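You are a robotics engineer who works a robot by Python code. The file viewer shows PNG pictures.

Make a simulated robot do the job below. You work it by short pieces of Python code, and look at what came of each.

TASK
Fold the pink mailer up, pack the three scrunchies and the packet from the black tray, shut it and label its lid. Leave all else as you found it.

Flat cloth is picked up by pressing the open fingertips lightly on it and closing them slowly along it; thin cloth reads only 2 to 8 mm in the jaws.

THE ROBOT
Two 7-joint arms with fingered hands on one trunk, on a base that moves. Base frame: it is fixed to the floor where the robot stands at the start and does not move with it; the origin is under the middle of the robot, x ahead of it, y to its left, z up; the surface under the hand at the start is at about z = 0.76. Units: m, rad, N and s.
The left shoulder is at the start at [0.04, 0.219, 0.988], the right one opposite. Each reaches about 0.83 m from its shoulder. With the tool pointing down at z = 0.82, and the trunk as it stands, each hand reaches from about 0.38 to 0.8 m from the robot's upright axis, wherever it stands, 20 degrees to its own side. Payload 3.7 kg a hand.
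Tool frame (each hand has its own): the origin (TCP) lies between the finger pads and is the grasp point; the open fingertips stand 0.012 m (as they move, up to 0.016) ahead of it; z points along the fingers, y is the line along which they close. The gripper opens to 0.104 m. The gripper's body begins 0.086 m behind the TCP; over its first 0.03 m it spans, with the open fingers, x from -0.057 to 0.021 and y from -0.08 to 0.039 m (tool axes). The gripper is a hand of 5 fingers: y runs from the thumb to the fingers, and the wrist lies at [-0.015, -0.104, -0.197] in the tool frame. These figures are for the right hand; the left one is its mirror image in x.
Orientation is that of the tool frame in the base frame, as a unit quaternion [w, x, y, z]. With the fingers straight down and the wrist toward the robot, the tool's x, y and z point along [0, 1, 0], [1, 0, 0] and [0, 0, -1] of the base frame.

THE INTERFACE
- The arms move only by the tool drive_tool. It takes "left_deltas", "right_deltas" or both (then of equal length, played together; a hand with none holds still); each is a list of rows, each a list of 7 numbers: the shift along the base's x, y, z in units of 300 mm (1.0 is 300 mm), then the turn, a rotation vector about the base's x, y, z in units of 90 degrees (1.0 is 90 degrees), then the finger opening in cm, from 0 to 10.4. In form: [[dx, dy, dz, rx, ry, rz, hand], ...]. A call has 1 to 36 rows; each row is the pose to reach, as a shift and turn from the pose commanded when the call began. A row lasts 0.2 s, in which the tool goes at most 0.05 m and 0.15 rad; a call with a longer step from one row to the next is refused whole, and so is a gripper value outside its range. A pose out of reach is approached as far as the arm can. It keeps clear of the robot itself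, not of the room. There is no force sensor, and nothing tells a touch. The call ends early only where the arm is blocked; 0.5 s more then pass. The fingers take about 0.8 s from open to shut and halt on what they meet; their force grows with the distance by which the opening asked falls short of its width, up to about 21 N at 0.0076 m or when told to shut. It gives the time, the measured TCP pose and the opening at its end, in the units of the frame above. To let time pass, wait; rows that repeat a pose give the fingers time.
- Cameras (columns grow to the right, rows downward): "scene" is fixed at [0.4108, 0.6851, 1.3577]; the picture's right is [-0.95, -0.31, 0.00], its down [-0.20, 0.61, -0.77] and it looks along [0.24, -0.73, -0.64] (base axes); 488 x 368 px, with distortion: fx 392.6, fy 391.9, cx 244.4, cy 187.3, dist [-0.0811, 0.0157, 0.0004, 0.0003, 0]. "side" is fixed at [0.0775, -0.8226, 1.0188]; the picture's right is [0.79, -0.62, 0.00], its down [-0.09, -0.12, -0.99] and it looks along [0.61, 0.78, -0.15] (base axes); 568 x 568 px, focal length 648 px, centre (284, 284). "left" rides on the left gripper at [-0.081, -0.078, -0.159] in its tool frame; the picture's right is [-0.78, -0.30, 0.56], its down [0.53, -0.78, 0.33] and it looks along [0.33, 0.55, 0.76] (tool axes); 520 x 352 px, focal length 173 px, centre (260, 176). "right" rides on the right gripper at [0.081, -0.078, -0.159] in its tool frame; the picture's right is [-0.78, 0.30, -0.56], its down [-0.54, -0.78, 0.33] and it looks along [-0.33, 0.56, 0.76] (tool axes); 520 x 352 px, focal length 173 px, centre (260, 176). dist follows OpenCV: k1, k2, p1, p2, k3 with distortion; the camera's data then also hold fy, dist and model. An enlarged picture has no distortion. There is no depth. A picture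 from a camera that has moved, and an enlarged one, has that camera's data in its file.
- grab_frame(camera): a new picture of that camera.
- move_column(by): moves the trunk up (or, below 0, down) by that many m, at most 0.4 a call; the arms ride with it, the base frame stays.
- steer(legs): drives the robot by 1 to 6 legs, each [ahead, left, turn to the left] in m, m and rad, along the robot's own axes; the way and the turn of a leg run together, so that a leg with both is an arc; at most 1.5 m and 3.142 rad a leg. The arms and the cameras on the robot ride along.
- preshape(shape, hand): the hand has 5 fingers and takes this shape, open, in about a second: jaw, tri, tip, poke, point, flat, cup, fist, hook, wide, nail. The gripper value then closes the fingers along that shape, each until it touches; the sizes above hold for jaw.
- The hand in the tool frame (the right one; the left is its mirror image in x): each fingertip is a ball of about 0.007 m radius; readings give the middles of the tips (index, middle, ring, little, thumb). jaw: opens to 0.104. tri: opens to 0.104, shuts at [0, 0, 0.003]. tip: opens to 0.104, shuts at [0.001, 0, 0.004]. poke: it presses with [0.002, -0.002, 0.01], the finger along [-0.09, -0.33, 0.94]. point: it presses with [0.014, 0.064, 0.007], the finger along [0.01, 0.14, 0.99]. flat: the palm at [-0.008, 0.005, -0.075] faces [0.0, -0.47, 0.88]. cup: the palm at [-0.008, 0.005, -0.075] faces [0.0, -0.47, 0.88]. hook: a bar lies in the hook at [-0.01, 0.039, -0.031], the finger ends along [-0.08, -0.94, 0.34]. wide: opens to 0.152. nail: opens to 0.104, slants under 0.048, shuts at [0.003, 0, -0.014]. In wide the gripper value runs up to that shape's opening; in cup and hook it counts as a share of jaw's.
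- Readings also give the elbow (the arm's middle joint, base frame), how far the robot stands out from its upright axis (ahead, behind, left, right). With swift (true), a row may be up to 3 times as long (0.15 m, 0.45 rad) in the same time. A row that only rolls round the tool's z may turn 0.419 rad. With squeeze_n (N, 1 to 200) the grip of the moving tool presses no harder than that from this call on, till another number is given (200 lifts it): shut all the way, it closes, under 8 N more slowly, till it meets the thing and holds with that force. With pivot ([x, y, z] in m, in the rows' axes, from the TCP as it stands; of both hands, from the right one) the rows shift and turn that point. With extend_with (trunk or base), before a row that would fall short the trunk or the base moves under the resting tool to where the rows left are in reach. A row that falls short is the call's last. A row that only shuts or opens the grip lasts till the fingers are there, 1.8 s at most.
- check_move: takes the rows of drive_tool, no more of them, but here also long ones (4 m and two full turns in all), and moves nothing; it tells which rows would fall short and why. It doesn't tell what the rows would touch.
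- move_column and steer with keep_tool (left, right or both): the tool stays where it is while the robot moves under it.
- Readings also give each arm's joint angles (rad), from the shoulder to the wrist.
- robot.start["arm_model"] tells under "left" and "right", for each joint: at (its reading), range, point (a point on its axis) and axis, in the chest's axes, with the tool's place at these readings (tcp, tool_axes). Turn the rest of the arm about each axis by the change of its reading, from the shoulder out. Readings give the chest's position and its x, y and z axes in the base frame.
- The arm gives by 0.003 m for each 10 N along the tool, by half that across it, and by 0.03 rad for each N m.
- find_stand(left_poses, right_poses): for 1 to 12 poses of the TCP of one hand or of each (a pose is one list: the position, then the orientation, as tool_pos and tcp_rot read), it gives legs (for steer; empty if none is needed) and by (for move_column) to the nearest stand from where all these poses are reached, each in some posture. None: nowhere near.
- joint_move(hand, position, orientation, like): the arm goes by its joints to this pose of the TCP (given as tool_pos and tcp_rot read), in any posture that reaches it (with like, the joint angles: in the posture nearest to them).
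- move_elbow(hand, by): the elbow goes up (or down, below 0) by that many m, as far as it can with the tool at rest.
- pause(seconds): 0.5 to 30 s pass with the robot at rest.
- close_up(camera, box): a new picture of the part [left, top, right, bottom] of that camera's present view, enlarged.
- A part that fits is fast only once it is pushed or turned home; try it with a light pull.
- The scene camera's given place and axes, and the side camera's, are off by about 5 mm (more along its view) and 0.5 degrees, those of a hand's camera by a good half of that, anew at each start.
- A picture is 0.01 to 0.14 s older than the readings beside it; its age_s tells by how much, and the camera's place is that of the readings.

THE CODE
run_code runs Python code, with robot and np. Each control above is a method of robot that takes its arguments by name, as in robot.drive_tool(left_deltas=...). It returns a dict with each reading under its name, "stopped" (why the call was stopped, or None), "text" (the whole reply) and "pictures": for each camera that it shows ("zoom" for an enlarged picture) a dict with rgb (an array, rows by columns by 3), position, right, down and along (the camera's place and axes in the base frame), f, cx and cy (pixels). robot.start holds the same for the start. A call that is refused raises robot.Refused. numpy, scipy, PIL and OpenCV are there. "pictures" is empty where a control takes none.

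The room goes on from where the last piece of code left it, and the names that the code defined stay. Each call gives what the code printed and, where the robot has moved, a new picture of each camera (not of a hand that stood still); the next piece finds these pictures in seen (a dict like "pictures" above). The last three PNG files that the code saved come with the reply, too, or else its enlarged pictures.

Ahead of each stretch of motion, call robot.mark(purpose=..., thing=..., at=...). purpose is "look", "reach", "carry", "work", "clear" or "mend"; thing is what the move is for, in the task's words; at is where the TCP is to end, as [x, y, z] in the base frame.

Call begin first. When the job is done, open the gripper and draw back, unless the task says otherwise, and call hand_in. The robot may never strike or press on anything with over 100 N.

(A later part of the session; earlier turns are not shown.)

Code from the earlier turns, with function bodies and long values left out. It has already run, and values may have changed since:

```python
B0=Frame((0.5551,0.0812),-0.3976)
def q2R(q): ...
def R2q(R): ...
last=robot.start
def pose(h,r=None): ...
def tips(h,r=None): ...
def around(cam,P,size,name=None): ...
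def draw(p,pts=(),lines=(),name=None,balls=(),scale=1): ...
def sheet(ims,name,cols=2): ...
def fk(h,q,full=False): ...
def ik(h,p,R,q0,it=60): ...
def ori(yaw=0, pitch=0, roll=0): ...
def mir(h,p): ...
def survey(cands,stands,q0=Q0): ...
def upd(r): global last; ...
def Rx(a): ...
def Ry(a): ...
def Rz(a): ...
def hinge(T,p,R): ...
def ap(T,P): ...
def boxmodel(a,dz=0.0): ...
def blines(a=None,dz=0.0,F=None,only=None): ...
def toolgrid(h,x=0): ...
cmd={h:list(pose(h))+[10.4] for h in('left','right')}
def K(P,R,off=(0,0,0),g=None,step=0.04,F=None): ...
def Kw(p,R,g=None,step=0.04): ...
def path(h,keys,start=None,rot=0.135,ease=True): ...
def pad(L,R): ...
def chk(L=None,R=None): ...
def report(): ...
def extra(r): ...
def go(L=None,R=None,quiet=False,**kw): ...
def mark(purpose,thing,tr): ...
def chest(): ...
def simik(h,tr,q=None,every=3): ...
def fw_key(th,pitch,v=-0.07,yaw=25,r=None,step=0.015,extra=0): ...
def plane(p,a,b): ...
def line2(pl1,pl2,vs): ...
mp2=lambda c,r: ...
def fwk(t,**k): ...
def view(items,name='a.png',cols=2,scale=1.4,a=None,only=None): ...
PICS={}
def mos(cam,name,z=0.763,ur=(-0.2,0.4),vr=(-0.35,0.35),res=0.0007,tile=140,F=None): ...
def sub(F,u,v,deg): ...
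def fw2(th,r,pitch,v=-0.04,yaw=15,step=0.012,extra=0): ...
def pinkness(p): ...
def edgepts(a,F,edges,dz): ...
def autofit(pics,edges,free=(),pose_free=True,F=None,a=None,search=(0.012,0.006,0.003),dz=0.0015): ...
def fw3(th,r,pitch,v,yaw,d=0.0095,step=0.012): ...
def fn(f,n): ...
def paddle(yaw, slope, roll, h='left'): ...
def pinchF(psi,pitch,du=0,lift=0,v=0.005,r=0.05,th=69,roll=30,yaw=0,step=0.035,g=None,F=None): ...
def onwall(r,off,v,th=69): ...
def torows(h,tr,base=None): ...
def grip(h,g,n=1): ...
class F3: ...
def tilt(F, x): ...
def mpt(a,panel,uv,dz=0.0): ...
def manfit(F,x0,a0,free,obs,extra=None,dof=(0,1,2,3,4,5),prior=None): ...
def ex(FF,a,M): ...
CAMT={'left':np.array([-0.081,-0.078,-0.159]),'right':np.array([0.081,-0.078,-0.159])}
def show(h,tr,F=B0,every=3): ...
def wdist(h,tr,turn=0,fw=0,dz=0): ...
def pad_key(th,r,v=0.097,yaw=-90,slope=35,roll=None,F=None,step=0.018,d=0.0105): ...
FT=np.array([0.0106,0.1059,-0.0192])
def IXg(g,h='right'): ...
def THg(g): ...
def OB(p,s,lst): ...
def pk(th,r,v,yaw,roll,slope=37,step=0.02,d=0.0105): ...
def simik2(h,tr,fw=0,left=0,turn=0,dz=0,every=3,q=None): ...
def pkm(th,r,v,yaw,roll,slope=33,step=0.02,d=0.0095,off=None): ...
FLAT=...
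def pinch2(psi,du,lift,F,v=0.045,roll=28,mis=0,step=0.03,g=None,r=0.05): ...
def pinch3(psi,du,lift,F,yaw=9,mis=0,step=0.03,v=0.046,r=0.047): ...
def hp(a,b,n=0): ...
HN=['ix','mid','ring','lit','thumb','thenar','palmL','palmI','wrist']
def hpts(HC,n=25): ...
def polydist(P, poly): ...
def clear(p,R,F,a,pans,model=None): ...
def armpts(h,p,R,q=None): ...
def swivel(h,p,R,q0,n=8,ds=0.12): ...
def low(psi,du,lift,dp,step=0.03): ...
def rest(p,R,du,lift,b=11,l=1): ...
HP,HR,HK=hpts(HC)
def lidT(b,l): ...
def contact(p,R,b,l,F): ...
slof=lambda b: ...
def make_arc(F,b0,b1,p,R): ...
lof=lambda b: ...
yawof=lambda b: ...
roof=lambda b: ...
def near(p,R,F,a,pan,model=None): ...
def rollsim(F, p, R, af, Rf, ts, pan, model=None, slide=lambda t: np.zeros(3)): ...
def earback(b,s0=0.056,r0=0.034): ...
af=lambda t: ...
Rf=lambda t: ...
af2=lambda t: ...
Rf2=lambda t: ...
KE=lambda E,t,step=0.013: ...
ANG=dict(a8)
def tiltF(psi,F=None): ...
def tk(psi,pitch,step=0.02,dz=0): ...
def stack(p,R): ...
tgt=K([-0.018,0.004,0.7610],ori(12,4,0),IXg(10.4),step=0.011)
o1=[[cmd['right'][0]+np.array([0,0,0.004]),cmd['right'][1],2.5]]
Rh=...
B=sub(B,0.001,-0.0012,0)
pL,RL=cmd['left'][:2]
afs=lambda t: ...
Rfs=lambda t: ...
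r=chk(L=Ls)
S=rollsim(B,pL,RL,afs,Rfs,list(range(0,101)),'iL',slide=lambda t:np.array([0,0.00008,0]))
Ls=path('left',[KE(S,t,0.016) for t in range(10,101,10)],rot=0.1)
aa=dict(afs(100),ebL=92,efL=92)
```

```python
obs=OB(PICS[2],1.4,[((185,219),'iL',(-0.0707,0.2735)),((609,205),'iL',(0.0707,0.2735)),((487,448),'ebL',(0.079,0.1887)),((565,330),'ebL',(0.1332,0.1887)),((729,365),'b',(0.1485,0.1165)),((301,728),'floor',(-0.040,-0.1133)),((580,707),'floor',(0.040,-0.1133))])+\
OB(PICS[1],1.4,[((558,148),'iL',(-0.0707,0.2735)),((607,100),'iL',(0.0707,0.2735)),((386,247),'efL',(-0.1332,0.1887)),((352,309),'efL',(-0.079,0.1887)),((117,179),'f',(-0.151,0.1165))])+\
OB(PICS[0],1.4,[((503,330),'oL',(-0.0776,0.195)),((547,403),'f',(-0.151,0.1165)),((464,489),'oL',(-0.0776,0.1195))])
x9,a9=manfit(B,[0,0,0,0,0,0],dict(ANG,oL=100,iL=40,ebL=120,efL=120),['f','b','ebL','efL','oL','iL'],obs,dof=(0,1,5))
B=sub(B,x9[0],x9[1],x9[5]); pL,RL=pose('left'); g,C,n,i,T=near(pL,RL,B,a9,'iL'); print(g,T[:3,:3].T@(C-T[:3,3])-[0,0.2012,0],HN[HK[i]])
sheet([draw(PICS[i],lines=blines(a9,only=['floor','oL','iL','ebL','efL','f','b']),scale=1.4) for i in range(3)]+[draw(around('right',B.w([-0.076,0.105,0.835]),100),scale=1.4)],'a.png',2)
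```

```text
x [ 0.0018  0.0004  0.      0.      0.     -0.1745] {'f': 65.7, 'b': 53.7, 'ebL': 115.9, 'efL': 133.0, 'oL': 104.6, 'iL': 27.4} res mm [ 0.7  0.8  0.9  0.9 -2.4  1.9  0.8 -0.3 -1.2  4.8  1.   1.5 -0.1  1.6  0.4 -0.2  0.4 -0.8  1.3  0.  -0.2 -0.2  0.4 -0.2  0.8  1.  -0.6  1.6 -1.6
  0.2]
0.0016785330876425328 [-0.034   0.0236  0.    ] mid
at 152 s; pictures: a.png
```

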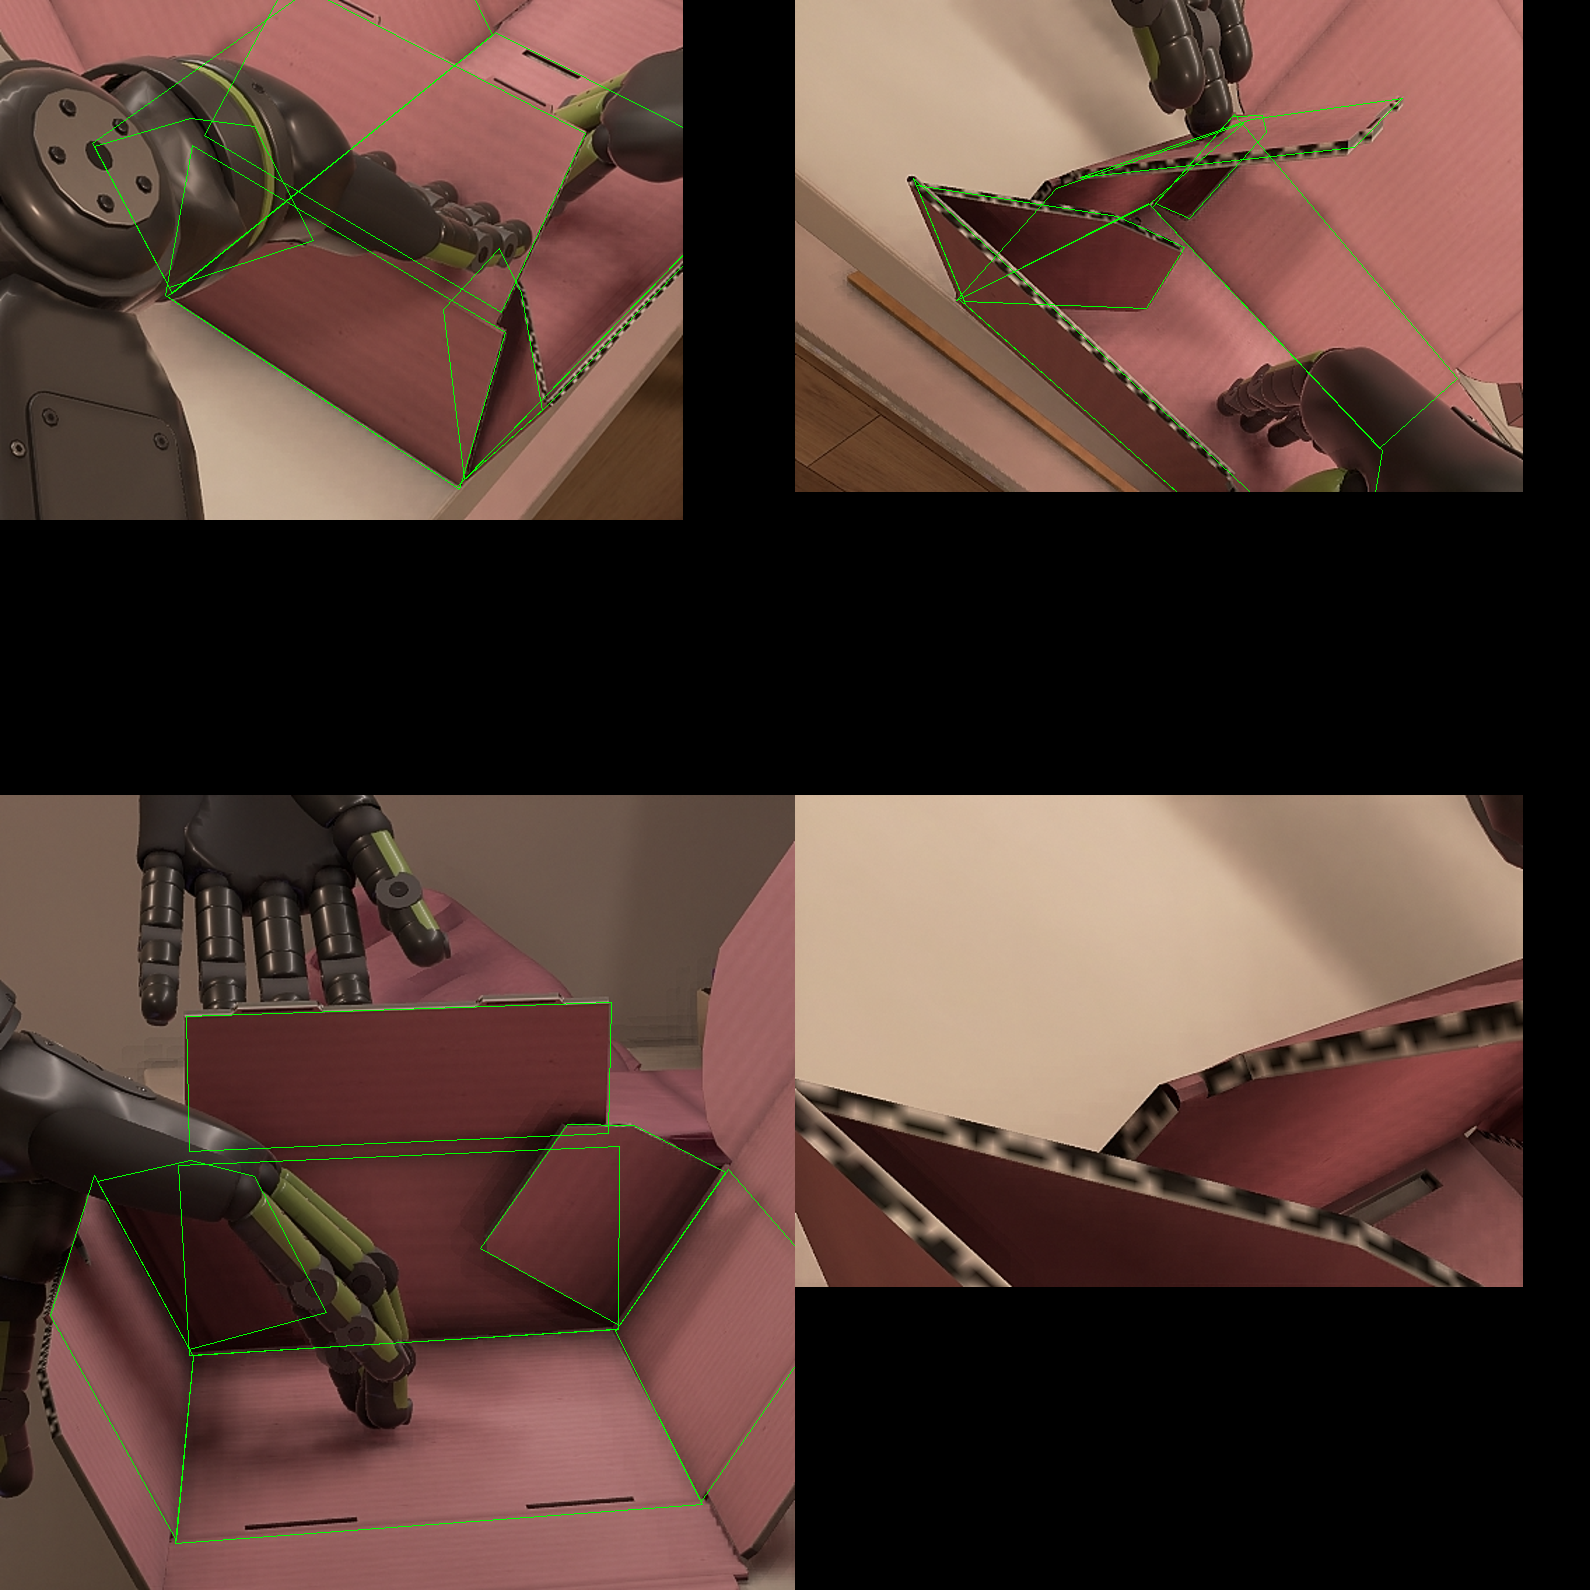

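```python
ANG=dict(a9); ANG.update(oL=52,iL=14,ebL=70,efL=70,l=-1)
MX=np.array([-1.,1,1]); MR=(HP*MX,HR,HK,HN); FTr=FT*MX; FLATr=FLAT*MX
Lrel=path('left',[KE(S,t,0.03) for t in (85,70,55,40,28)]+[K([-0.035,0.255,0.872],paddle(-80,36,20),FT,step=0.04),K([-0.035,0.25,0.93],paddle(-66,32,75),FT,step=0.04),K([-0.01,0.17,0.945],paddle(-48,24,135),FT,step=0.04),K([-0.075,0.085,0.925],ori(-24,8,0),step=0.04)],rot=0.146)
Rout=path('right',[K([-0.018,0.0,0.80],ori(12,4,0),IXg(10.4),step=0.025),K([-0.075,-0.09,0.885],ori(25,4,8),step=0.04),K([0.02,-0.26,0.90],paddle(58,26,125,'right'),FTr,step=0.04),K([0.105,-0.275,0.865],paddle(72,30,66,'right'),FTr,step=0.04)],rot=0.146)
print(len(Lrel),len(Rout))
for p,R,g in Lrel[3::2]: print(np.round(B.l(p+R@FT),3),clear(p,R,B,ANG,['iL','dL','efL','l']))
simik2('left',Lrel,every=4); simik2('right',Rout,every=4); show('right',Rout,B,3)
Rall=[cmd['right']]*5+Rout; r=chk(L=Lrel,R=Rall)
```

```text
26 17
[-0.035  0.174  0.864] {'iL': (-9.4, 'mid'), 'dL': (116.8, 'thumb'), 'efL': (30.8, 'mid'), 'l': (150.8, 'ix'), 'table': (96.3, 'mid')}
[-0.034  0.217  0.839] {'iL': (29.6, 'mid'), 'dL': (144.8, 'thumb'), 'efL': (66.8, 'mid'), 'l': (169.3, 'ix'), 'table': (70.7, 'mid')}
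[-0.034  0.256  0.874] {'iL': (50.9, 'mid'), 'dL': (166.8, 'ix'), 'efL': (109.7, 'mid'), 'l': (205.8, 'ix'), 'table': (104.2, 'ring')}
[-0.033  0.261  0.892] {'iL': (52.6, 'mid'), 'dL': (169.7, 'ix'), 'efL': (120.4, 'mid'), 'l': (216.6, 'ix'), 'table': (118.0, 'ring')}
[-0.035  0.257  0.912] {'iL': (52.3, 'mid'), 'dL': (175.3, 'ix'), 'efL': (126.3, 'mid'), 'l': (223.4, 'mid'), 'table': (134.2, 'ring')}
[-0.034  0.25   0.932] {'iL': (55.1, 'mid'), 'dL': (178.3, 'mid'), 'efL': (131.7, 'mid'), 'l': (226.6, 'mid'), 'table': (147.1, 'lit')}
[-0.027  0.237  0.939] {'iL': (51.1, 'mid'), 'dL': (167.5, 'mid'), 'efL': (127.8, 'mid'), 'l': (218.1, 'mid'), 'table': (152.5, 'lit')}
[-0.018  0.211  0.939] {'iL': (36.6, 'ring'), 'dL': (149.2, 'mid'), 'efL': (112.0, 'mid'), 'l': (198.1, 'mid'), 'table': (152.9, 'lit')}
[-0.011  0.177  0.943] {'iL': (30.4, 'ring'), 'dL': (135.7, 'mid'), 'efL': (100.7, 'ring'), 'l': (180.7, 'mid'), 'table': (159.3, 'lit')}
[-0.002  0.144  0.948] {'iL': (38.9, 'lit'), 'dL': (123.9, 'ring'), 'efL': (100.1, 'ring'), 'l': (167.7, 'mid'), 'table': (172.8, 'lit')}
[0.011 0.097 0.953] {'iL': (70.1, 'lit'), 'dL': (121.6, 'ring'), 'efL': (111.5, 'lit'), 'l': (155.2, 'ring'), 'table': (184.0, 'ring')}
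[0.023 0.053 0.959] {'iL': (110.9, 'lit'), 'dL': (136.1, 'lit'), 'efL': (131.0, 'lit'), 'l': (151.2, 'mid'), 'table': (190.8, 'mid')}
0 [ 0.62  1.01 -0.6   1.91  2.14 -1.06  2.1 ] err 0.000 0.00 elb [-0.35  0.46  0.96] wr [-0.1   0.31  1.02] d 0.385
4 [ 0.38  1.06 -0.37  1.61  2.43 -1.34  1.7 ] err 0.000 0.00 elb [-0.39  0.47  0.96] wr [-0.1   0.42  0.97] d 0.451
8 [ 0.29  1.09 -0.13  1.53  2.42 -1.59  1.29] err 0.000 0.00 elb [-0.4   0.47  0.96] wr [-0.11  0.49  1.  ] d 0.467
12 [ 0.25  1.08  0.04  1.67  2.31 -1.66  0.91] err 0.000 0.00 elb [-0.41  0.48  0.96] wr [-0.13  0.47  1.05] d 0.439
16 [ 0.23  1.08  0.1   1.9   2.09 -1.56  0.59] err 0.000 0.00 elb [-0.41  0.48  0.96] wr [-0.15  0.42  1.08] d 0.388
20 [ 0.28  1.06 -0.02  2.23  1.7  -1.34  0.46] err 0.000 0.00 elb [-0.4   0.47  0.96] wr [-0.19  0.33  1.1 ] d 0.306
24 [ 0.85  0.75 -0.73  2.49  0.85 -1.64  0.88] err 0.000 0.00 elb [-0.27  0.4   0.95] wr [-0.23  0.16  1.11] d 0.234
25 [ 0.92  0.67 -0.85  2.49  0.74 -1.71  0.92] err 0.000 0.00 elb [-0.25  0.38  0.95] wr [-0.24  0.13  1.11] d 0.236
0 [ 0.96  0.47 -1.51  2.21  0.29 -1.61  1.41] err 0.000 0.00 elb [-0.22 -0.37  0.93] wr [-0.24 -0.08  0.96] d 0.312
4 [ 1.13  0.96 -1.2   2.41  0.91 -1.23  1.05] err 0.000 0.00 elb [-0.28 -0.49  1.02] wr [-0.21 -0.21  1.07] d 0.257
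8 [ 1.    1.45 -1.08  1.86  2.22 -1.07 -0.1 ] err 0.000 0.00 elb [-0.41 -0.56  1.08] wr [-0.13 -0.46  1.06] d 0.396
12 [ 1.02  1.22 -1.06  1.28  2.44 -1.55  0.03] err 0.000 0.00 elb [-0.35 -0.53  1.04] wr [-0.06 -0.55  1.02] d 0.513
16 [ 1.14  0.83 -1.04  0.65  2.45 -1.85  0.38] err 0.000 0.00 elb [-0.25 -0.46  1.01] wr [ 0.03 -0.55  0.98] d 0.591
0 tcp [-0.076 -0.014  0.773] cam [-0.18   0.046  0.926] wrist [-0.188 -0.053  0.963]
3 tcp [-0.074 -0.064  0.869] cam [-0.181 -0.036  1.029] wrist [-0.171 -0.139  1.056]
6 tcp [-0.079 -0.186  0.899] cam [-0.147 -0.212  1.08 ] wrist [-0.121 -0.315  1.076]
9 tcp [-0.079 -0.301  0.91 ] cam [-0.088 -0.382  1.087] wrist [-0.061 -0.477  1.047]
12 tcp [-0.048 -0.326  0.924] cam [-0.003 -0.435  1.078] wrist [-0.006 -0.523  1.018]
15 tcp [ 0.018 -0.316  0.937] cam [ 0.102 -0.454  1.046] wrist [ 0.064 -0.53   0.982]
16 tcp [ 0.034 -0.31   0.939] cam [ 0.122 -0.452  1.038] wrist [ 0.078 -0.526  0.975]
26 rows; every row is in reach
left fingertips at the last pose, as now bent (base frame): [[0.518, 0.111, 0.964], [0.541, 0.118, 0.96], [0.552, 0.141, 0.963], [0.552, 0.173, 0.972], [0.469, 0.123, 0.98]]
right fingertips at the last pose, as now bent (base frame): [[0.461, -0.203, 0.908], [0.45, -0.204, 0.894], [0.441, -0.209, 0.881], [0.434, -0.229, 0.868], [0.371, -0.23, 0.973]]
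at 155 s; pictures: scene, side
```

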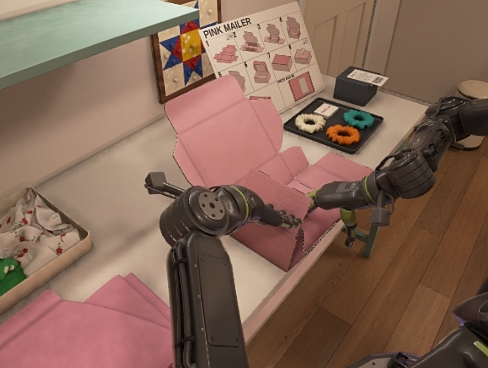

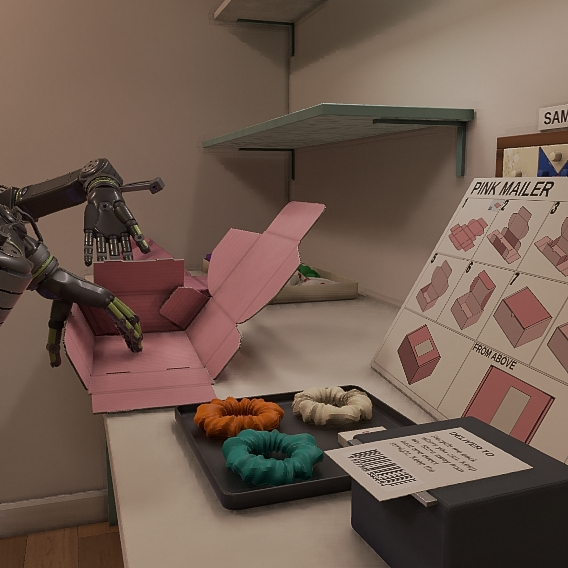

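```python
Lrel=path('left',[KE(S,t,0.03) for t in (85,70,55,40,28)]+[K([-0.035,0.255,0.872],paddle(-80,36,20),FT,step=0.04),K([-0.035,0.25,0.93],paddle(-66,32,75),FT,step=0.04),K([0.0,0.16,0.945],paddle(-48,24,135),FT,step=0.04),K([-0.058,0.055,0.895],ori(-20,6,0),step=0.04)],rot=0.146)
print(wdist('left',Lrel).min())
mark('clear','pink mailer (left side wall)',Lrel)
if go(L=Lrel,R=Rall):
    upd(robot.preshape(shape='jaw',hand='left')); upd(robot.preshape(shape='flat',hand='right'))
    report(); print(last['left_fingertips'],last['right_fingertips'])
    view([('scene',[0.0,0.05,0.82],220),('left',[0.0,-0.05,0.78],400),('side',[0.04,-0.05,0.84],300),('right',[0.03,-0.15,0.79],300)],a=dict(ANG,b=50))
```

```text
0.257
  >> left joints allow a turn about the tool's z of: [4.189, -0.349]
  >> right joints allow a turn about the tool's z of: [0.524, -0.873]
left tcp [-0.0569  0.0536  0.8964] err mm [ 1.1 -1.4  1.4] rot [ 0.001 -0.    -0.009] w 0.096 q [ 0.89  0.54 -0.94  2.38  0.58 -1.76  0.94] elb [-0.19  0.36  0.93]
right tcp [ 0.0354 -0.3116  0.9395] err mm [ 1.1 -1.9  0.4] rot [-0.003  0.005 -0.005] w 0.1017 q [ 1.15  0.85 -1.1   0.68  2.5  -1.83  0.38] elb [-0.2  -0.45  1.02]
left tcp [-0.0569  0.0534  0.8963] err mm [ 1.1 -1.6  1.3] rot [ 0.002  0.004 -0.009] w 0.1025 q [ 0.89  0.54 -0.94  2.38  0.58 -1.76  0.94] elb [-0.19  0.36  0.93]
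right tcp [ 0.0355 -0.3118  0.9395] err mm [ 1.3 -2.2  0.4] rot [-0.003  0.005 -0.005] w 0.0959 q [ 1.15  0.84 -1.1   0.68  2.5  -1.83  0.38] elb [-0.2  -0.45  1.02]
[[-0.0072, 0.0568, 0.0032], [0.0107, 0.0585, 0.0037], [0.0277, 0.0602, 0.0006], [0.0434, 0.0559, -0.0192], [0.0009, -0.0605, 0.0022]] [[0.0113, 0.095, -0.0234], [-0.0106, 0.1045, -0.0179], [-0.0322, 0.0953, -0.0199], [-0.0532, 0.0707, -0.0297], [0.0471, 0.0521, -0.0454]]
at 163 s; pictures: scene, right, left, side, a.png
```

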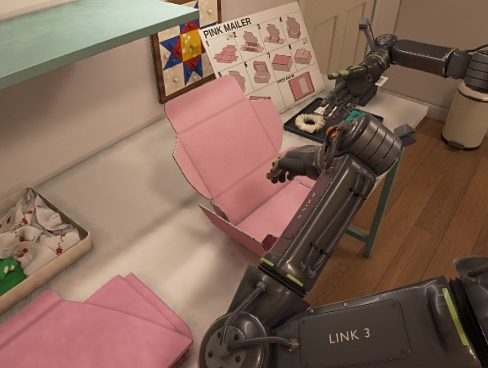

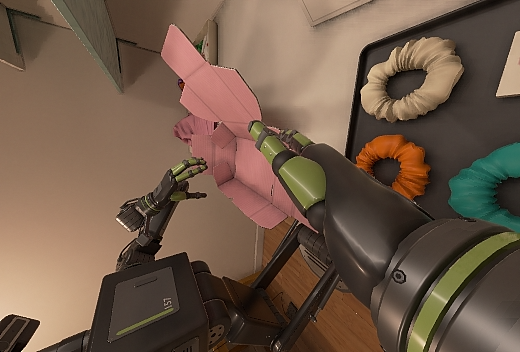

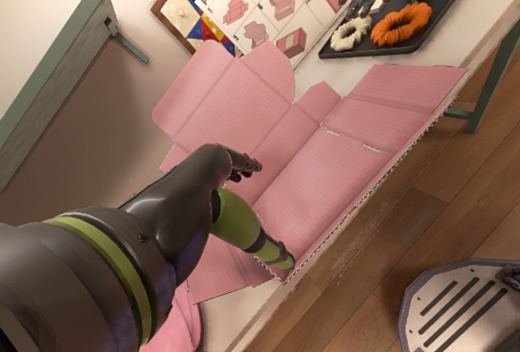

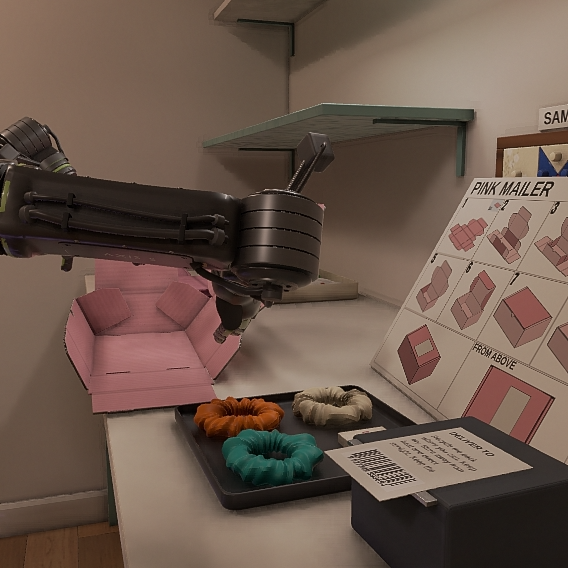

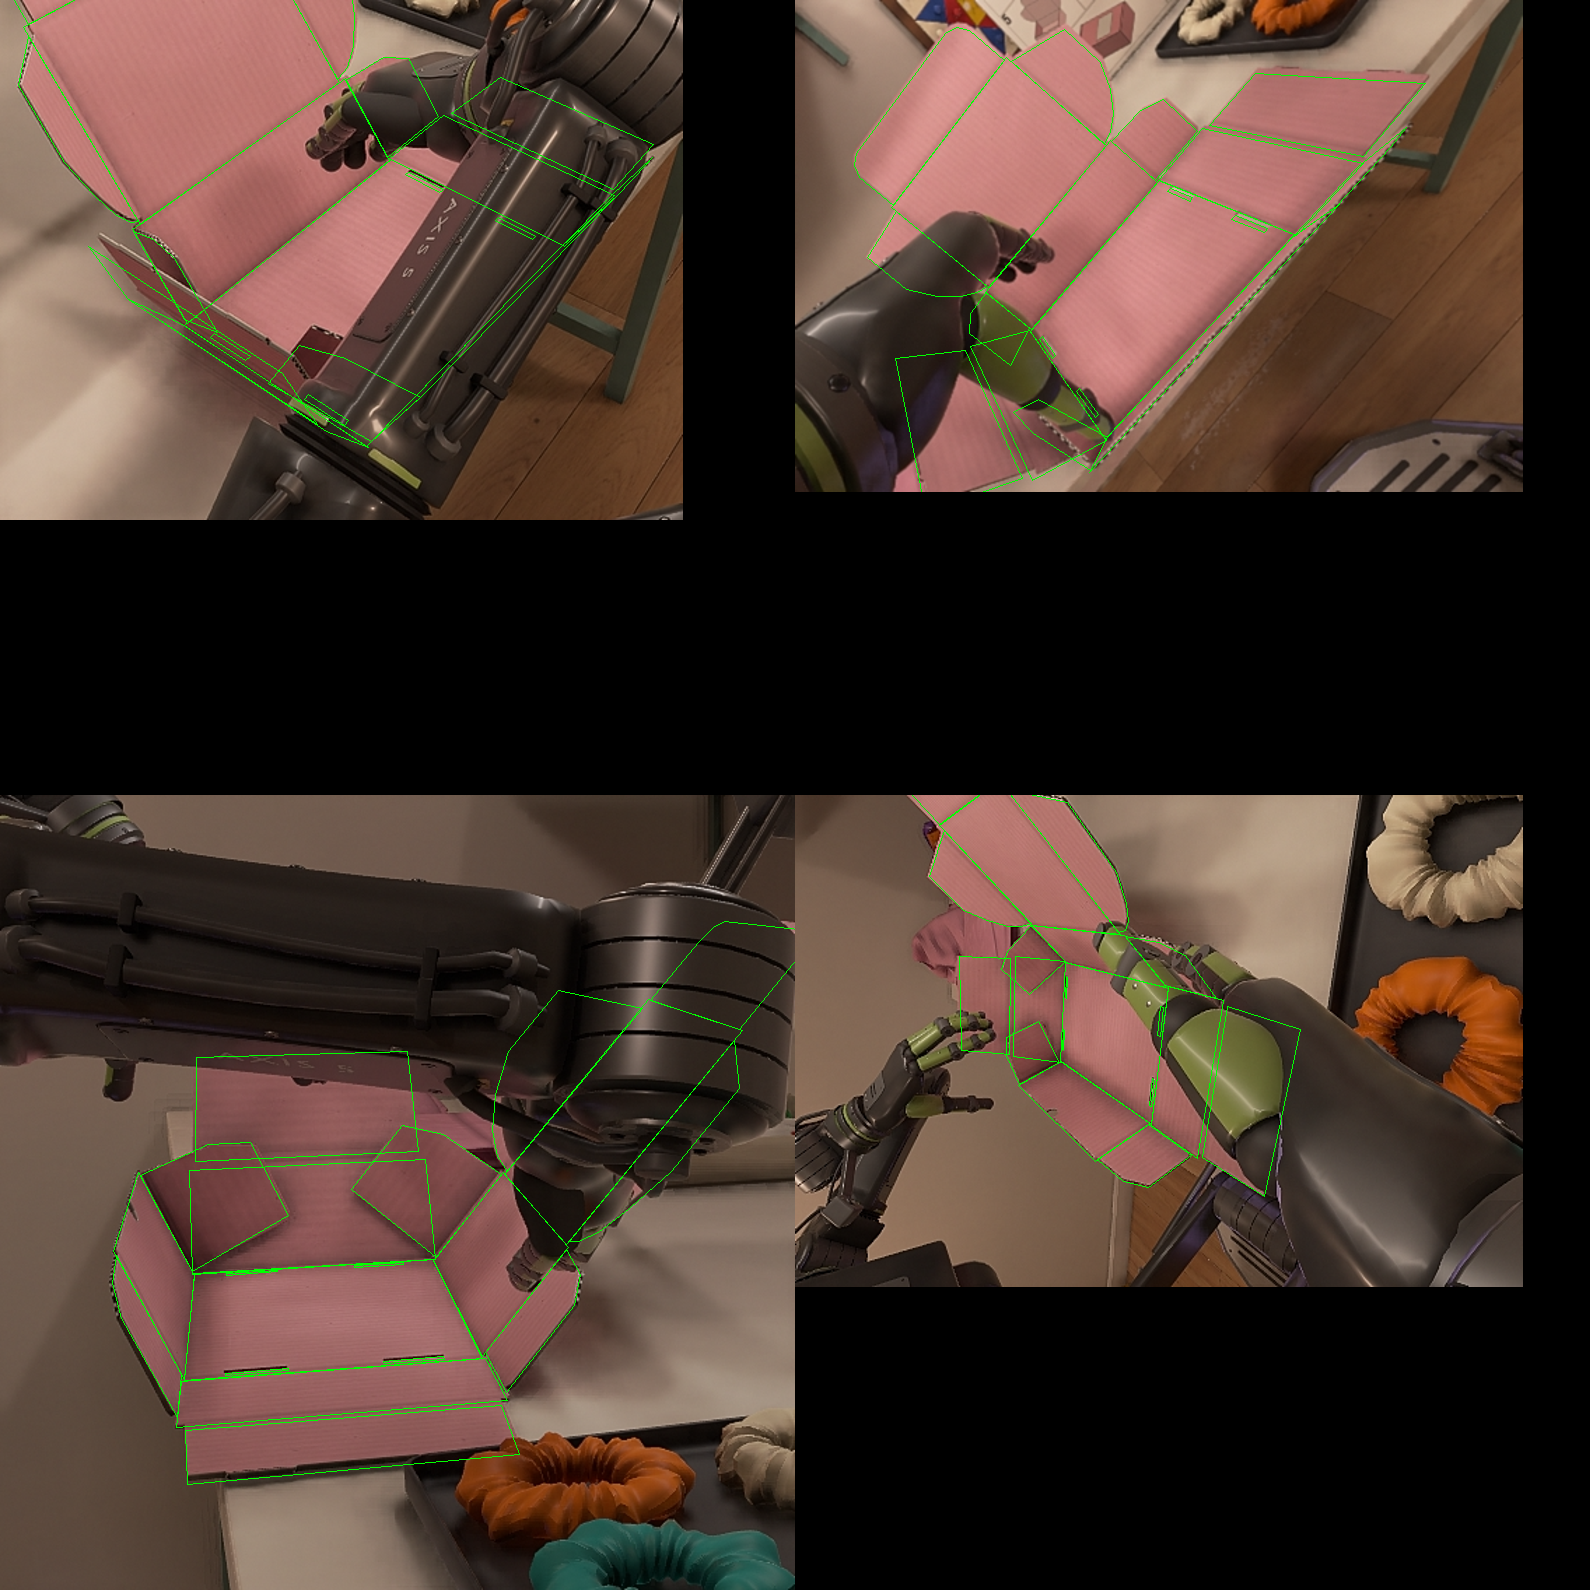

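```python
ANG.update(b=50,f=65,oL=56,iL=16,ebL=76,efL=76)
edge=[B0.w([-0.122-0.052*v,v,0.76]) for v in(-0.4,0.0)]
p1=around('side',B.w([-0.06,-0.26,0.76]),100); p2=around('left',B.w([-0.06,-0.25,0.76]),90); p3=around('scene',B.w([-0.06,-0.25,0.76]),80)
sheet([draw(p,lines=blines(ANG,only=['iR','oR'])+[edge],scale=1.3) for p in (p1,p2)]+[draw(p,scale=1.3) for p in (p1,p2)],'a.png',2)
def tray(p,R,P=None):
    W=B0.l((HP*MX)@R.T+p); m=(W[:,1]-HR<-0.305)&(W[:,0]+HR>-0.04); return round(float((W[m,2]-HR[m]).min()-0.797)*1000,1) if m.any() else None
afr=lambda t:dict(ANG,b=np.interp(t,[0,60,120],[50,54,55]),ebR=t)
Rfr=lambda t:paddle(np.interp(t,[0,30,90,135],[79,79,66,54]),np.interp(t,[0,90,135],[30,33,35]),np.interp(t,[0,60,135],[46,68,85]),'right')
T=boxmodel(afr(0))['ebR'][0]; k=K(ap(T,[0.076+0.042,-0.1165-0.056,-0.024]),Rfr(0),FTr)
Er=rollsim(B,k['p'],k['R'],afr,Rfr,list(range(0,116)),'ebR',MR,slide=lambda t:np.array([-0.0001,-0.00022,0])*(25<t<90))
for t in list(range(0,116,15))+[115]:
    p,R,cl,i=Er[t]; print(t,HN[HK[i]],np.round(cl-[0.076,-0.1165,0],3),clear(p,R,B,afr(t),['b','dR','oR','efR'],MR),wdist('right',[[p,R,0]]),np.round(B.l(p+R@FTr),3),tray(p,R))
afr2=lambda t:dict(ANG,ebR=57,efR=t,f=np.interp(t,[0,60,120],[65,68,68]))
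Rfr2=lambda t:paddle(np.interp(t,[0,40,125],[62,68,92]),np.interp(t,[0,125],[30,32]),np.interp(t,[0,125],[100,90]),'right')
T=boxmodel(afr2(0))['efR'][0]; k=K(ap(T,[-0.076-0.037,-0.1165-0.057,-0.018]),Rfr2(0),FTr)
Er2=rollsim(B,k['p'],k['R'],afr2,Rfr2,list(range(0,126)),'efR',MR,slide=lambda t:np.array([0.00004,-0.00014,0])*(25<t<90))
for t in range(0,126,15):
    p,R,cl,i=Er2[t]; print(t,HN[HK[i]],np.round(cl-[-0.076,-0.1165,0],3),clear(p,R,B,afr2(t),['f','ebR','oR'],MR),wdist('right',[[p,R,0]]),np.round(B.l(p+R@FTr),3),tray(p,R))
```

```text
0 ring [ 0.027 -0.072 -0.   ] {'b': (47.9, 'mid'), 'dR': (35.0, 'thumb'), 'oR': (8.4, 'lit'), 'efR': (147.9, 'lit'), 'table': (4.4, 'ring')} [0.6] [ 0.118 -0.171  0.781] -8.6
15 ring [ 0.028 -0.072 -0.   ] {'b': (41.1, 'mid'), 'dR': (29.0, 'ix'), 'oR': (15.4, 'ring'), 'efR': (135.9, 'lit'), 'table': (16.5, 'lit')} [0.581] [ 0.102 -0.167  0.795] 5.4
30 ix [ 0.067 -0.051 -0.   ] {'b': (39.1, 'mid'), 'dR': (29.2, 'ix'), 'oR': (21.6, 'ring'), 'efR': (129.2, 'lit'), 'table': (23.2, 'lit')} [0.568] [ 0.091 -0.163  0.803] 18.0
45 ix [ 0.066 -0.052  0.   ] {'b': (39.1, 'mid'), 'dR': (34.4, 'ix'), 'oR': (25.6, 'lit'), 'efR': (120.6, 'lit'), 'table': (28.2, 'lit')} [0.543] [ 0.081 -0.158  0.81 ] 29.0
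60 ix [ 0.065 -0.053 -0.   ] {'b': (38.8, 'mid'), 'dR': (40.4, 'ix'), 'oR': (29.3, 'lit'), 'efR': (113.2, 'lit'), 'table': (32.3, 'lit')} [0.518] [ 0.072 -0.15   0.815] 42.3
75 ix [ 0.064 -0.055 -0.   ] {'b': (38.5, 'mid'), 'dR': (45.5, 'ix'), 'oR': (32.6, 'lit'), 'efR': (107.1, 'lit'), 'table': (35.6, 'lit')} [0.494] [ 0.065 -0.139  0.819] 57.7
90 mid [ 0.039 -0.047 -0.   ] {'b': (38.6, 'mid'), 'dR': (49.1, 'ix'), 'oR': (34.0, 'lit'), 'efR': (103.0, 'lit'), 'table': (37.0, 'lit')} [0.472] [ 0.06  -0.126  0.821] 73.1
105 mid [ 0.039 -0.045  0.   ] {'b': (36.5, 'mid'), 'dR': (48.0, 'ix'), 'oR': (33.4, 'lit'), 'efR': (102.5, 'lit'), 'table': (36.4, 'lit')} [0.454] [ 0.061 -0.114  0.82 ] 82.6
115 mid [ 0.039 -0.044 -0.   ] {'b': (34.2, 'mid'), 'dR': (46.2, 'ix'), 'oR': (32.0, 'lit'), 'efR': (103.1, 'lit'), 'table': (35.0, 'lit')} [0.443] [ 0.063 -0.107  0.818] 83.4
0 ix [-0.061 -0.054 -0.   ] {'f': (45.7, 'ix'), 'ebR': (131.8, 'mid'), 'oR': (27.8, 'ring'), 'table': (-0.0, 'lit')} [0.351] [-0.108 -0.174  0.787] None
15 ix [-0.061 -0.052  0.   ] {'f': (43.4, 'ix'), 'ebR': (118.3, 'mid'), 'oR': (19.3, 'ring'), 'table': (6.2, 'lit')} [0.364] [-0.095 -0.172  0.794] None
30 ix [-0.06  -0.051  0.   ] {'f': (41.9, 'ix'), 'ebR': (105.5, 'mid'), 'oR': (15.9, 'ring'), 'table': (11.4, 'lit')} [0.376] [-0.083 -0.167  0.799] None
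45 ix [-0.06 -0.05  0.  ] {'f': (39.6, 'mid'), 'ebR': (93.3, 'mid'), 'oR': (18.1, 'ring'), 'table': (15.7, 'lit')} [0.391] [-0.071 -0.161  0.803] None
60 ix [-0.059 -0.051 -0.   ] {'f': (37.5, 'mid'), 'ebR': (83.0, 'mid'), 'oR': (16.8, 'lit'), 'table': (18.8, 'lit')} [0.41] [-0.061 -0.152  0.806] None
75 ix [-0.058 -0.051  0.   ] {'f': (35.5, 'mid'), 'ebR': (76.9, 'mid'), 'oR': (18.1, 'lit'), 'table': (21.1, 'lit')} [0.425] [-0.054 -0.141  0.808] None
90 ix [-0.057 -0.051 -0.   ] {'f': (33.8, 'mid'), 'ebR': (72.5, 'ring'), 'oR': (19.2, 'lit'), 'table': (22.2, 'lit')} [0.439] [-0.05  -0.128  0.809] 109.7
105 mid [-0.034 -0.039 -0.   ] {'f': (29.6, 'ring'), 'ebR': (70.3, 'ring'), 'oR': (18.8, 'lit'), 'table': (21.8, 'lit')} [0.449] [-0.051 -0.115  0.808] 78.6
120 mid [-0.034 -0.037  0.   ] {'f': (24.1, 'ring'), 'ebR': (68.8, 'ring'), 'oR': (17.6, 'lit'), 'table': (20.6, 'lit')} [0.459] [-0.054 -0.106  0.807] 70.1
at 163 s; pictures: a.png
```

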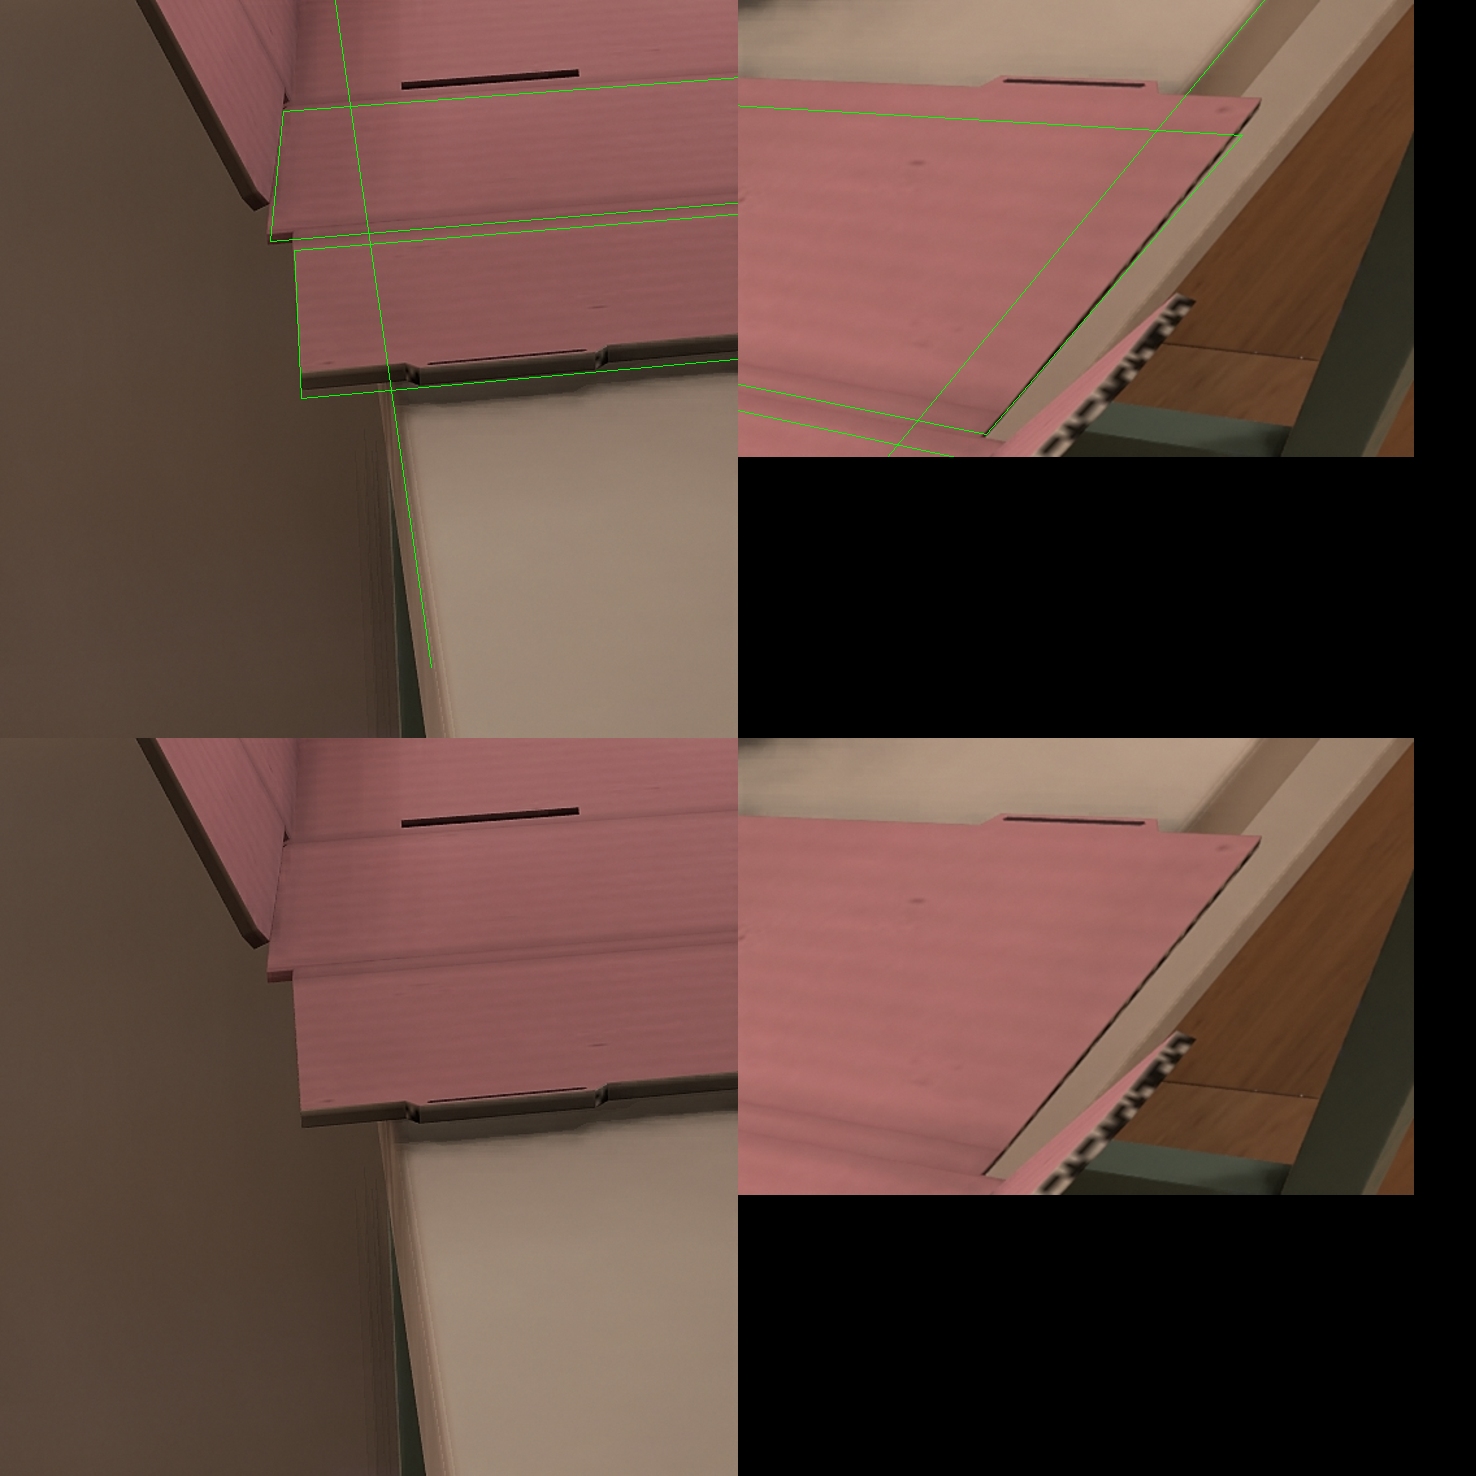

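```python
SCR=[(0.134,-0.372),(0.031,-0.381),(0.039,-0.486)]
def tray(p,R,model=None):
    P_,R_=(model or MR)[:2]; W=B0.l(P_@R.T+p); d=[]
    for c in SCR:
        rr=np.hypot(W[:,0]-c[0],W[:,1]-c[1]); d.append((np.hypot(rr-0.031,W[:,2]-0.779)-0.018-R_).min())
    q=np.maximum(np.abs(W-[0.085,-0.43,0.769])-[0.123,0.123,0.009],0); d.append((np.linalg.norm(q,axis=1)-R_).min())
    return np.round(1000*min(d[:3]),1),np.round(1000*d[3],1)
Rfr=lambda t:paddle(np.interp(t,[0,30,90,135],[78,78,66,54]),np.interp(t,[0,90,135],[34,34,35]),np.interp(t,[0,60,135],[46,68,85]),'right')
T=boxmodel(afr(0))['ebR'][0]; k=K(ap(T,[0.076+0.044,-0.1165-0.056,-0.026]),Rfr(0),FTr)
Er=rollsim(B,k['p'],k['R'],afr,Rfr,list(range(0,116)),'ebR',MR,slide=lambda t:np.array([-0.00012,-0.00022,0])*(25<t<90))
for t in (0,8,15,30,60,90,115):
    p,R,cl,i=Er[t]; print(t,HN[HK[i]],np.round(cl-[0.076,-0.1165,0],3),clear(p,R,B,afr(t),['dR','oR'],MR),wdist('right',[[p,R,0]]),np.round(B.l(p+R@FTr),3),tray(p,R))
t0=B.l(Er[0][0]+Er[0][1]@FTr)
R0_=path('right',[K([0.128,-0.222,0.808],paddle(76,34,50,'right'),FTr,step=0.03),K(t0+[0.005,-0.015,0.004],Rfr(0),FTr,step=0.02),KE(Er,0,0.012)])
R1=path('right',[KE(Er,t) for t in (12,25,40,55,70,85,100,115)],start=R0_[-1],rot=0.12)
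R2=path('right',[KE(Er,t,0.025) for t in (95,75)]+[K([0.050,-0.185,0.820],paddle(68,32,84,'right'),FTr,step=0.035),K([-0.03,-0.213,0.812],paddle(64,30,95,'right'),FTr,step=0.04),K([-0.105,-0.213,0.797],paddle(62,30,100,'right'),FTr,step=0.035),K([-0.122,-0.19,0.788],paddle(62,30,100,'right'),FTr,step=0.025),K([-0.117,-0.176,0.786],paddle(62,30,100,'right'),FTr,step=0.02)],start=R1[-1])
R3=path('right',[KE(Er2,t) for t in (0,15,30,45,60,75,90,105,120)],start=R2[-1],rot=0.12)
for p,R,g in R0_: print('a',np.round(B.l(p+R@FTr),3),clear(p,R,B,ANG,['ebR','dR','oR'],MR),tray(p,R),wdist('right',[[p,R,0]]))
for p,R,g in R2[3:]: print('b',np.round(B.l(p+R@FTr),3),clear(p,R,B,afr2(0),['ebR','efR','iR'],MR),tray(p,R))
tgt=K([-0.018,-0.004,0.7615],ori(-12,4,0),IXg(10.4,'left'),step=0.012)
Lh=path('left',[K([-0.016,0.010,0.845],ori(-14,4,0),IXg(10.4,'left'),step=0.035),K([-0.018,-0.004,0.785],ori(-12,4,0),IXg(10.4,'left'),step=0.03),tgt])
for p,R,g in Lh: print(np.round(B.l(p+R@IXg(g,'left')),3),np.round(B.l(p+R@THg(g)),3))
r=chk(L=Lh,R=R0_); r=chk(R=R0_+R1+R2+R3)
```

```text
0 ring [ 0.03  -0.072 -0.   ] {'dR': (30.0, 'thumb'), 'oR': (10.9, 'lit'), 'table': (6.1, 'ring')} [0.59] [ 0.12  -0.171  0.782] (np.float64(28.6), np.float64(21.9))
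8 ring [ 0.03  -0.072 -0.   ] {'dR': (28.2, 'thumb'), 'oR': (15.6, 'lit'), 'table': (12.9, 'ring')} [0.581] [ 0.112 -0.169  0.789] (np.float64(34.6), np.float64(28.9))
15 ring [ 0.031 -0.072 -0.   ] {'dR': (26.5, 'ix'), 'oR': (17.7, 'ring'), 'table': (18.7, 'ring')} [0.573] [ 0.104 -0.167  0.796] (np.float64(40.8), np.float64(35.3))
30 ix [ 0.069 -0.049 -0.   ] {'dR': (26.5, 'ix'), 'oR': (23.6, 'ring'), 'table': (26.6, 'ring')} [0.56] [ 0.093 -0.162  0.805] (np.float64(50.5), np.float64(44.9))
60 ix [ 0.067 -0.051 -0.   ] {'dR': (38.0, 'ix'), 'oR': (31.3, 'lit'), 'table': (34.3, 'lit')} [0.515] [ 0.074 -0.15   0.815] (np.float64(72.3), np.float64(61.3))
90 mid [ 0.04  -0.045 -0.   ] {'dR': (46.6, 'ix'), 'oR': (34.4, 'lit'), 'table': (37.4, 'lit')} [0.474] [ 0.062 -0.126  0.82 ] (np.float64(94.7), np.float64(80.7))
115 mid [ 0.04  -0.042 -0.   ] {'dR': (43.9, 'ix'), 'oR': (31.9, 'lit'), 'table': (34.9, 'lit')} [0.445] [ 0.065 -0.108  0.818] (np.float64(110.2), np.float64(95.3))
a [ 0.114 -0.263  0.852] {'ebR': (78.4, 'mid'), 'dR': (92.6, 'ix'), 'oR': (106.0, 'ring'), 'table': (69.4, 'lit')} (np.float64(37.1), np.float64(51.4)) [0.593]
a [ 0.125 -0.243  0.83 ] {'ebR': (51.4, 'mid'), 'dR': (70.5, 'ix'), 'oR': (80.5, 'ring'), 'table': (50.8, 'lit')} (np.float64(30.8), np.float64(32.8)) [0.6]
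a [ 0.128 -0.225  0.811] {'ebR': (30.4, 'mid'), 'dR': (59.5, 'ix'), 'oR': (58.4, 'ring'), 'table': (34.0, 'ring')} (np.float64(26.7), np.float64(24.5)) [0.602]
a [ 0.129 -0.206  0.797] {'ebR': (15.5, 'mid'), 'dR': (49.9, 'ix'), 'oR': (40.1, 'ring'), 'table': (21.0, 'ring')} (np.float64(22.0), np.float64(22.5)) [0.602]
a [ 0.126 -0.188  0.787] {'ebR': (8.7, 'ring'), 'dR': (42.0, 'thumb'), 'oR': (26.7, 'ring'), 'table': (11.3, 'ring')} (np.float64(23.3), np.float64(22.1)) [0.599]
a [ 0.122 -0.176  0.783] {'ebR': (2.9, 'ring'), 'dR': (33.9, 'thumb'), 'oR': (15.7, 'lit'), 'table': (7.0, 'ring')} (np.float64(26.4), np.float64(20.7)) [0.593]
a [ 0.12  -0.171  0.782] {'ebR': (-0.0, 'ring'), 'dR': (30.0, 'thumb'), 'oR': (10.9, 'lit'), 'table': (6.1, 'ring')} (np.float64(28.6), np.float64(21.9)) [0.59]
b [ 0.049 -0.186  0.82 ] {'ebR': (20.4, 'mid'), 'efR': (106.4, 'lit'), 'iR': (31.1, 'lit'), 'table': (34.1, 'lit')} (np.float64(59.7), np.float64(43.2))
b [ 0.017 -0.198  0.817] {'ebR': (37.7, 'mid'), 'efR': (86.7, 'lit'), 'iR': (26.9, 'lit'), 'table': (29.9, 'lit')} (np.float64(67.7), np.float64(36.2))
b [-0.02  -0.21   0.813] {'ebR': (65.9, 'mid'), 'efR': (62.7, 'ring'), 'iR': (22.4, 'lit'), 'table': (25.4, 'lit')} (np.float64(87.5), np.float64(52.6))
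b [-0.055 -0.218  0.807] {'ebR': (97.2, 'mid'), 'efR': (38.6, 'mid'), 'iR': (17.0, 'lit'), 'table': (19.6, 'lit')} (np.float64(113.5), np.float64(79.3))
b [-0.091 -0.218  0.801] {'ebR': (128.3, 'mid'), 'efR': (20.0, 'mid'), 'iR': (25.8, 'ring'), 'table': (13.1, 'lit')} (np.float64(145.1), np.float64(110.4))
b [-0.111 -0.206  0.794] {'ebR': (142.4, 'mid'), 'efR': (11.4, 'ix'), 'iR': (38.0, 'ring'), 'table': (6.1, 'lit')} (np.float64(165.2), np.float64(132.3))
b [-0.122 -0.187  0.787] {'ebR': (148.3, 'mid'), 'efR': (14.2, 'ix'), 'iR': (45.9, 'ring'), 'table': (-0.3, 'lit')} (np.float64(179.7), np.float64(148.6))
b [-0.117 -0.176  0.786] {'ebR': (141.3, 'mid'), 'efR': (9.0, 'ix'), 'iR': (40.8, 'ring'), 'table': (-1.5, 'lit')} (np.float64(177.9), np.float64(143.8))
[-0.01   0.021  0.878] [-0.121  0.062  0.869]
[-0.016  0.009  0.843] [-0.129  0.044  0.836]
[-0.018 -0.001  0.807] [-0.132  0.031  0.8  ]
[-0.018 -0.004  0.781] [-0.132  0.026  0.774]
[-0.018 -0.004  0.766] [-0.132  0.026  0.759]
[-0.018 -0.004  0.762] [-0.132  0.026  0.755]
7 rows; every row is in reach
left fingertips at the last pose, as now bent (base frame): [[0.481, 0.083, 0.763], [0.492, 0.096, 0.762], [0.503, 0.109, 0.766], [0.507, 0.125, 0.785], [0.389, 0.155, 0.756]]
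right fingertips at the last pose, as now bent (base frame): [[0.558, -0.133, 0.802], [0.544, -0.124, 0.783], [0.522, -0.127, 0.777], [0.492, -0.142, 0.78], [0.564, -0.169, 0.851]]
38 rows; every row is in reach
right fingertips at the last pose, as now bent (base frame): [[0.41, 0.005, 0.831], [0.408, 0.002, 0.806], [0.399, -0.015, 0.793], [0.384, -0.045, 0.789], [0.401, -0.016, 0.888]]
at 163 s; pictures: scene, side
```

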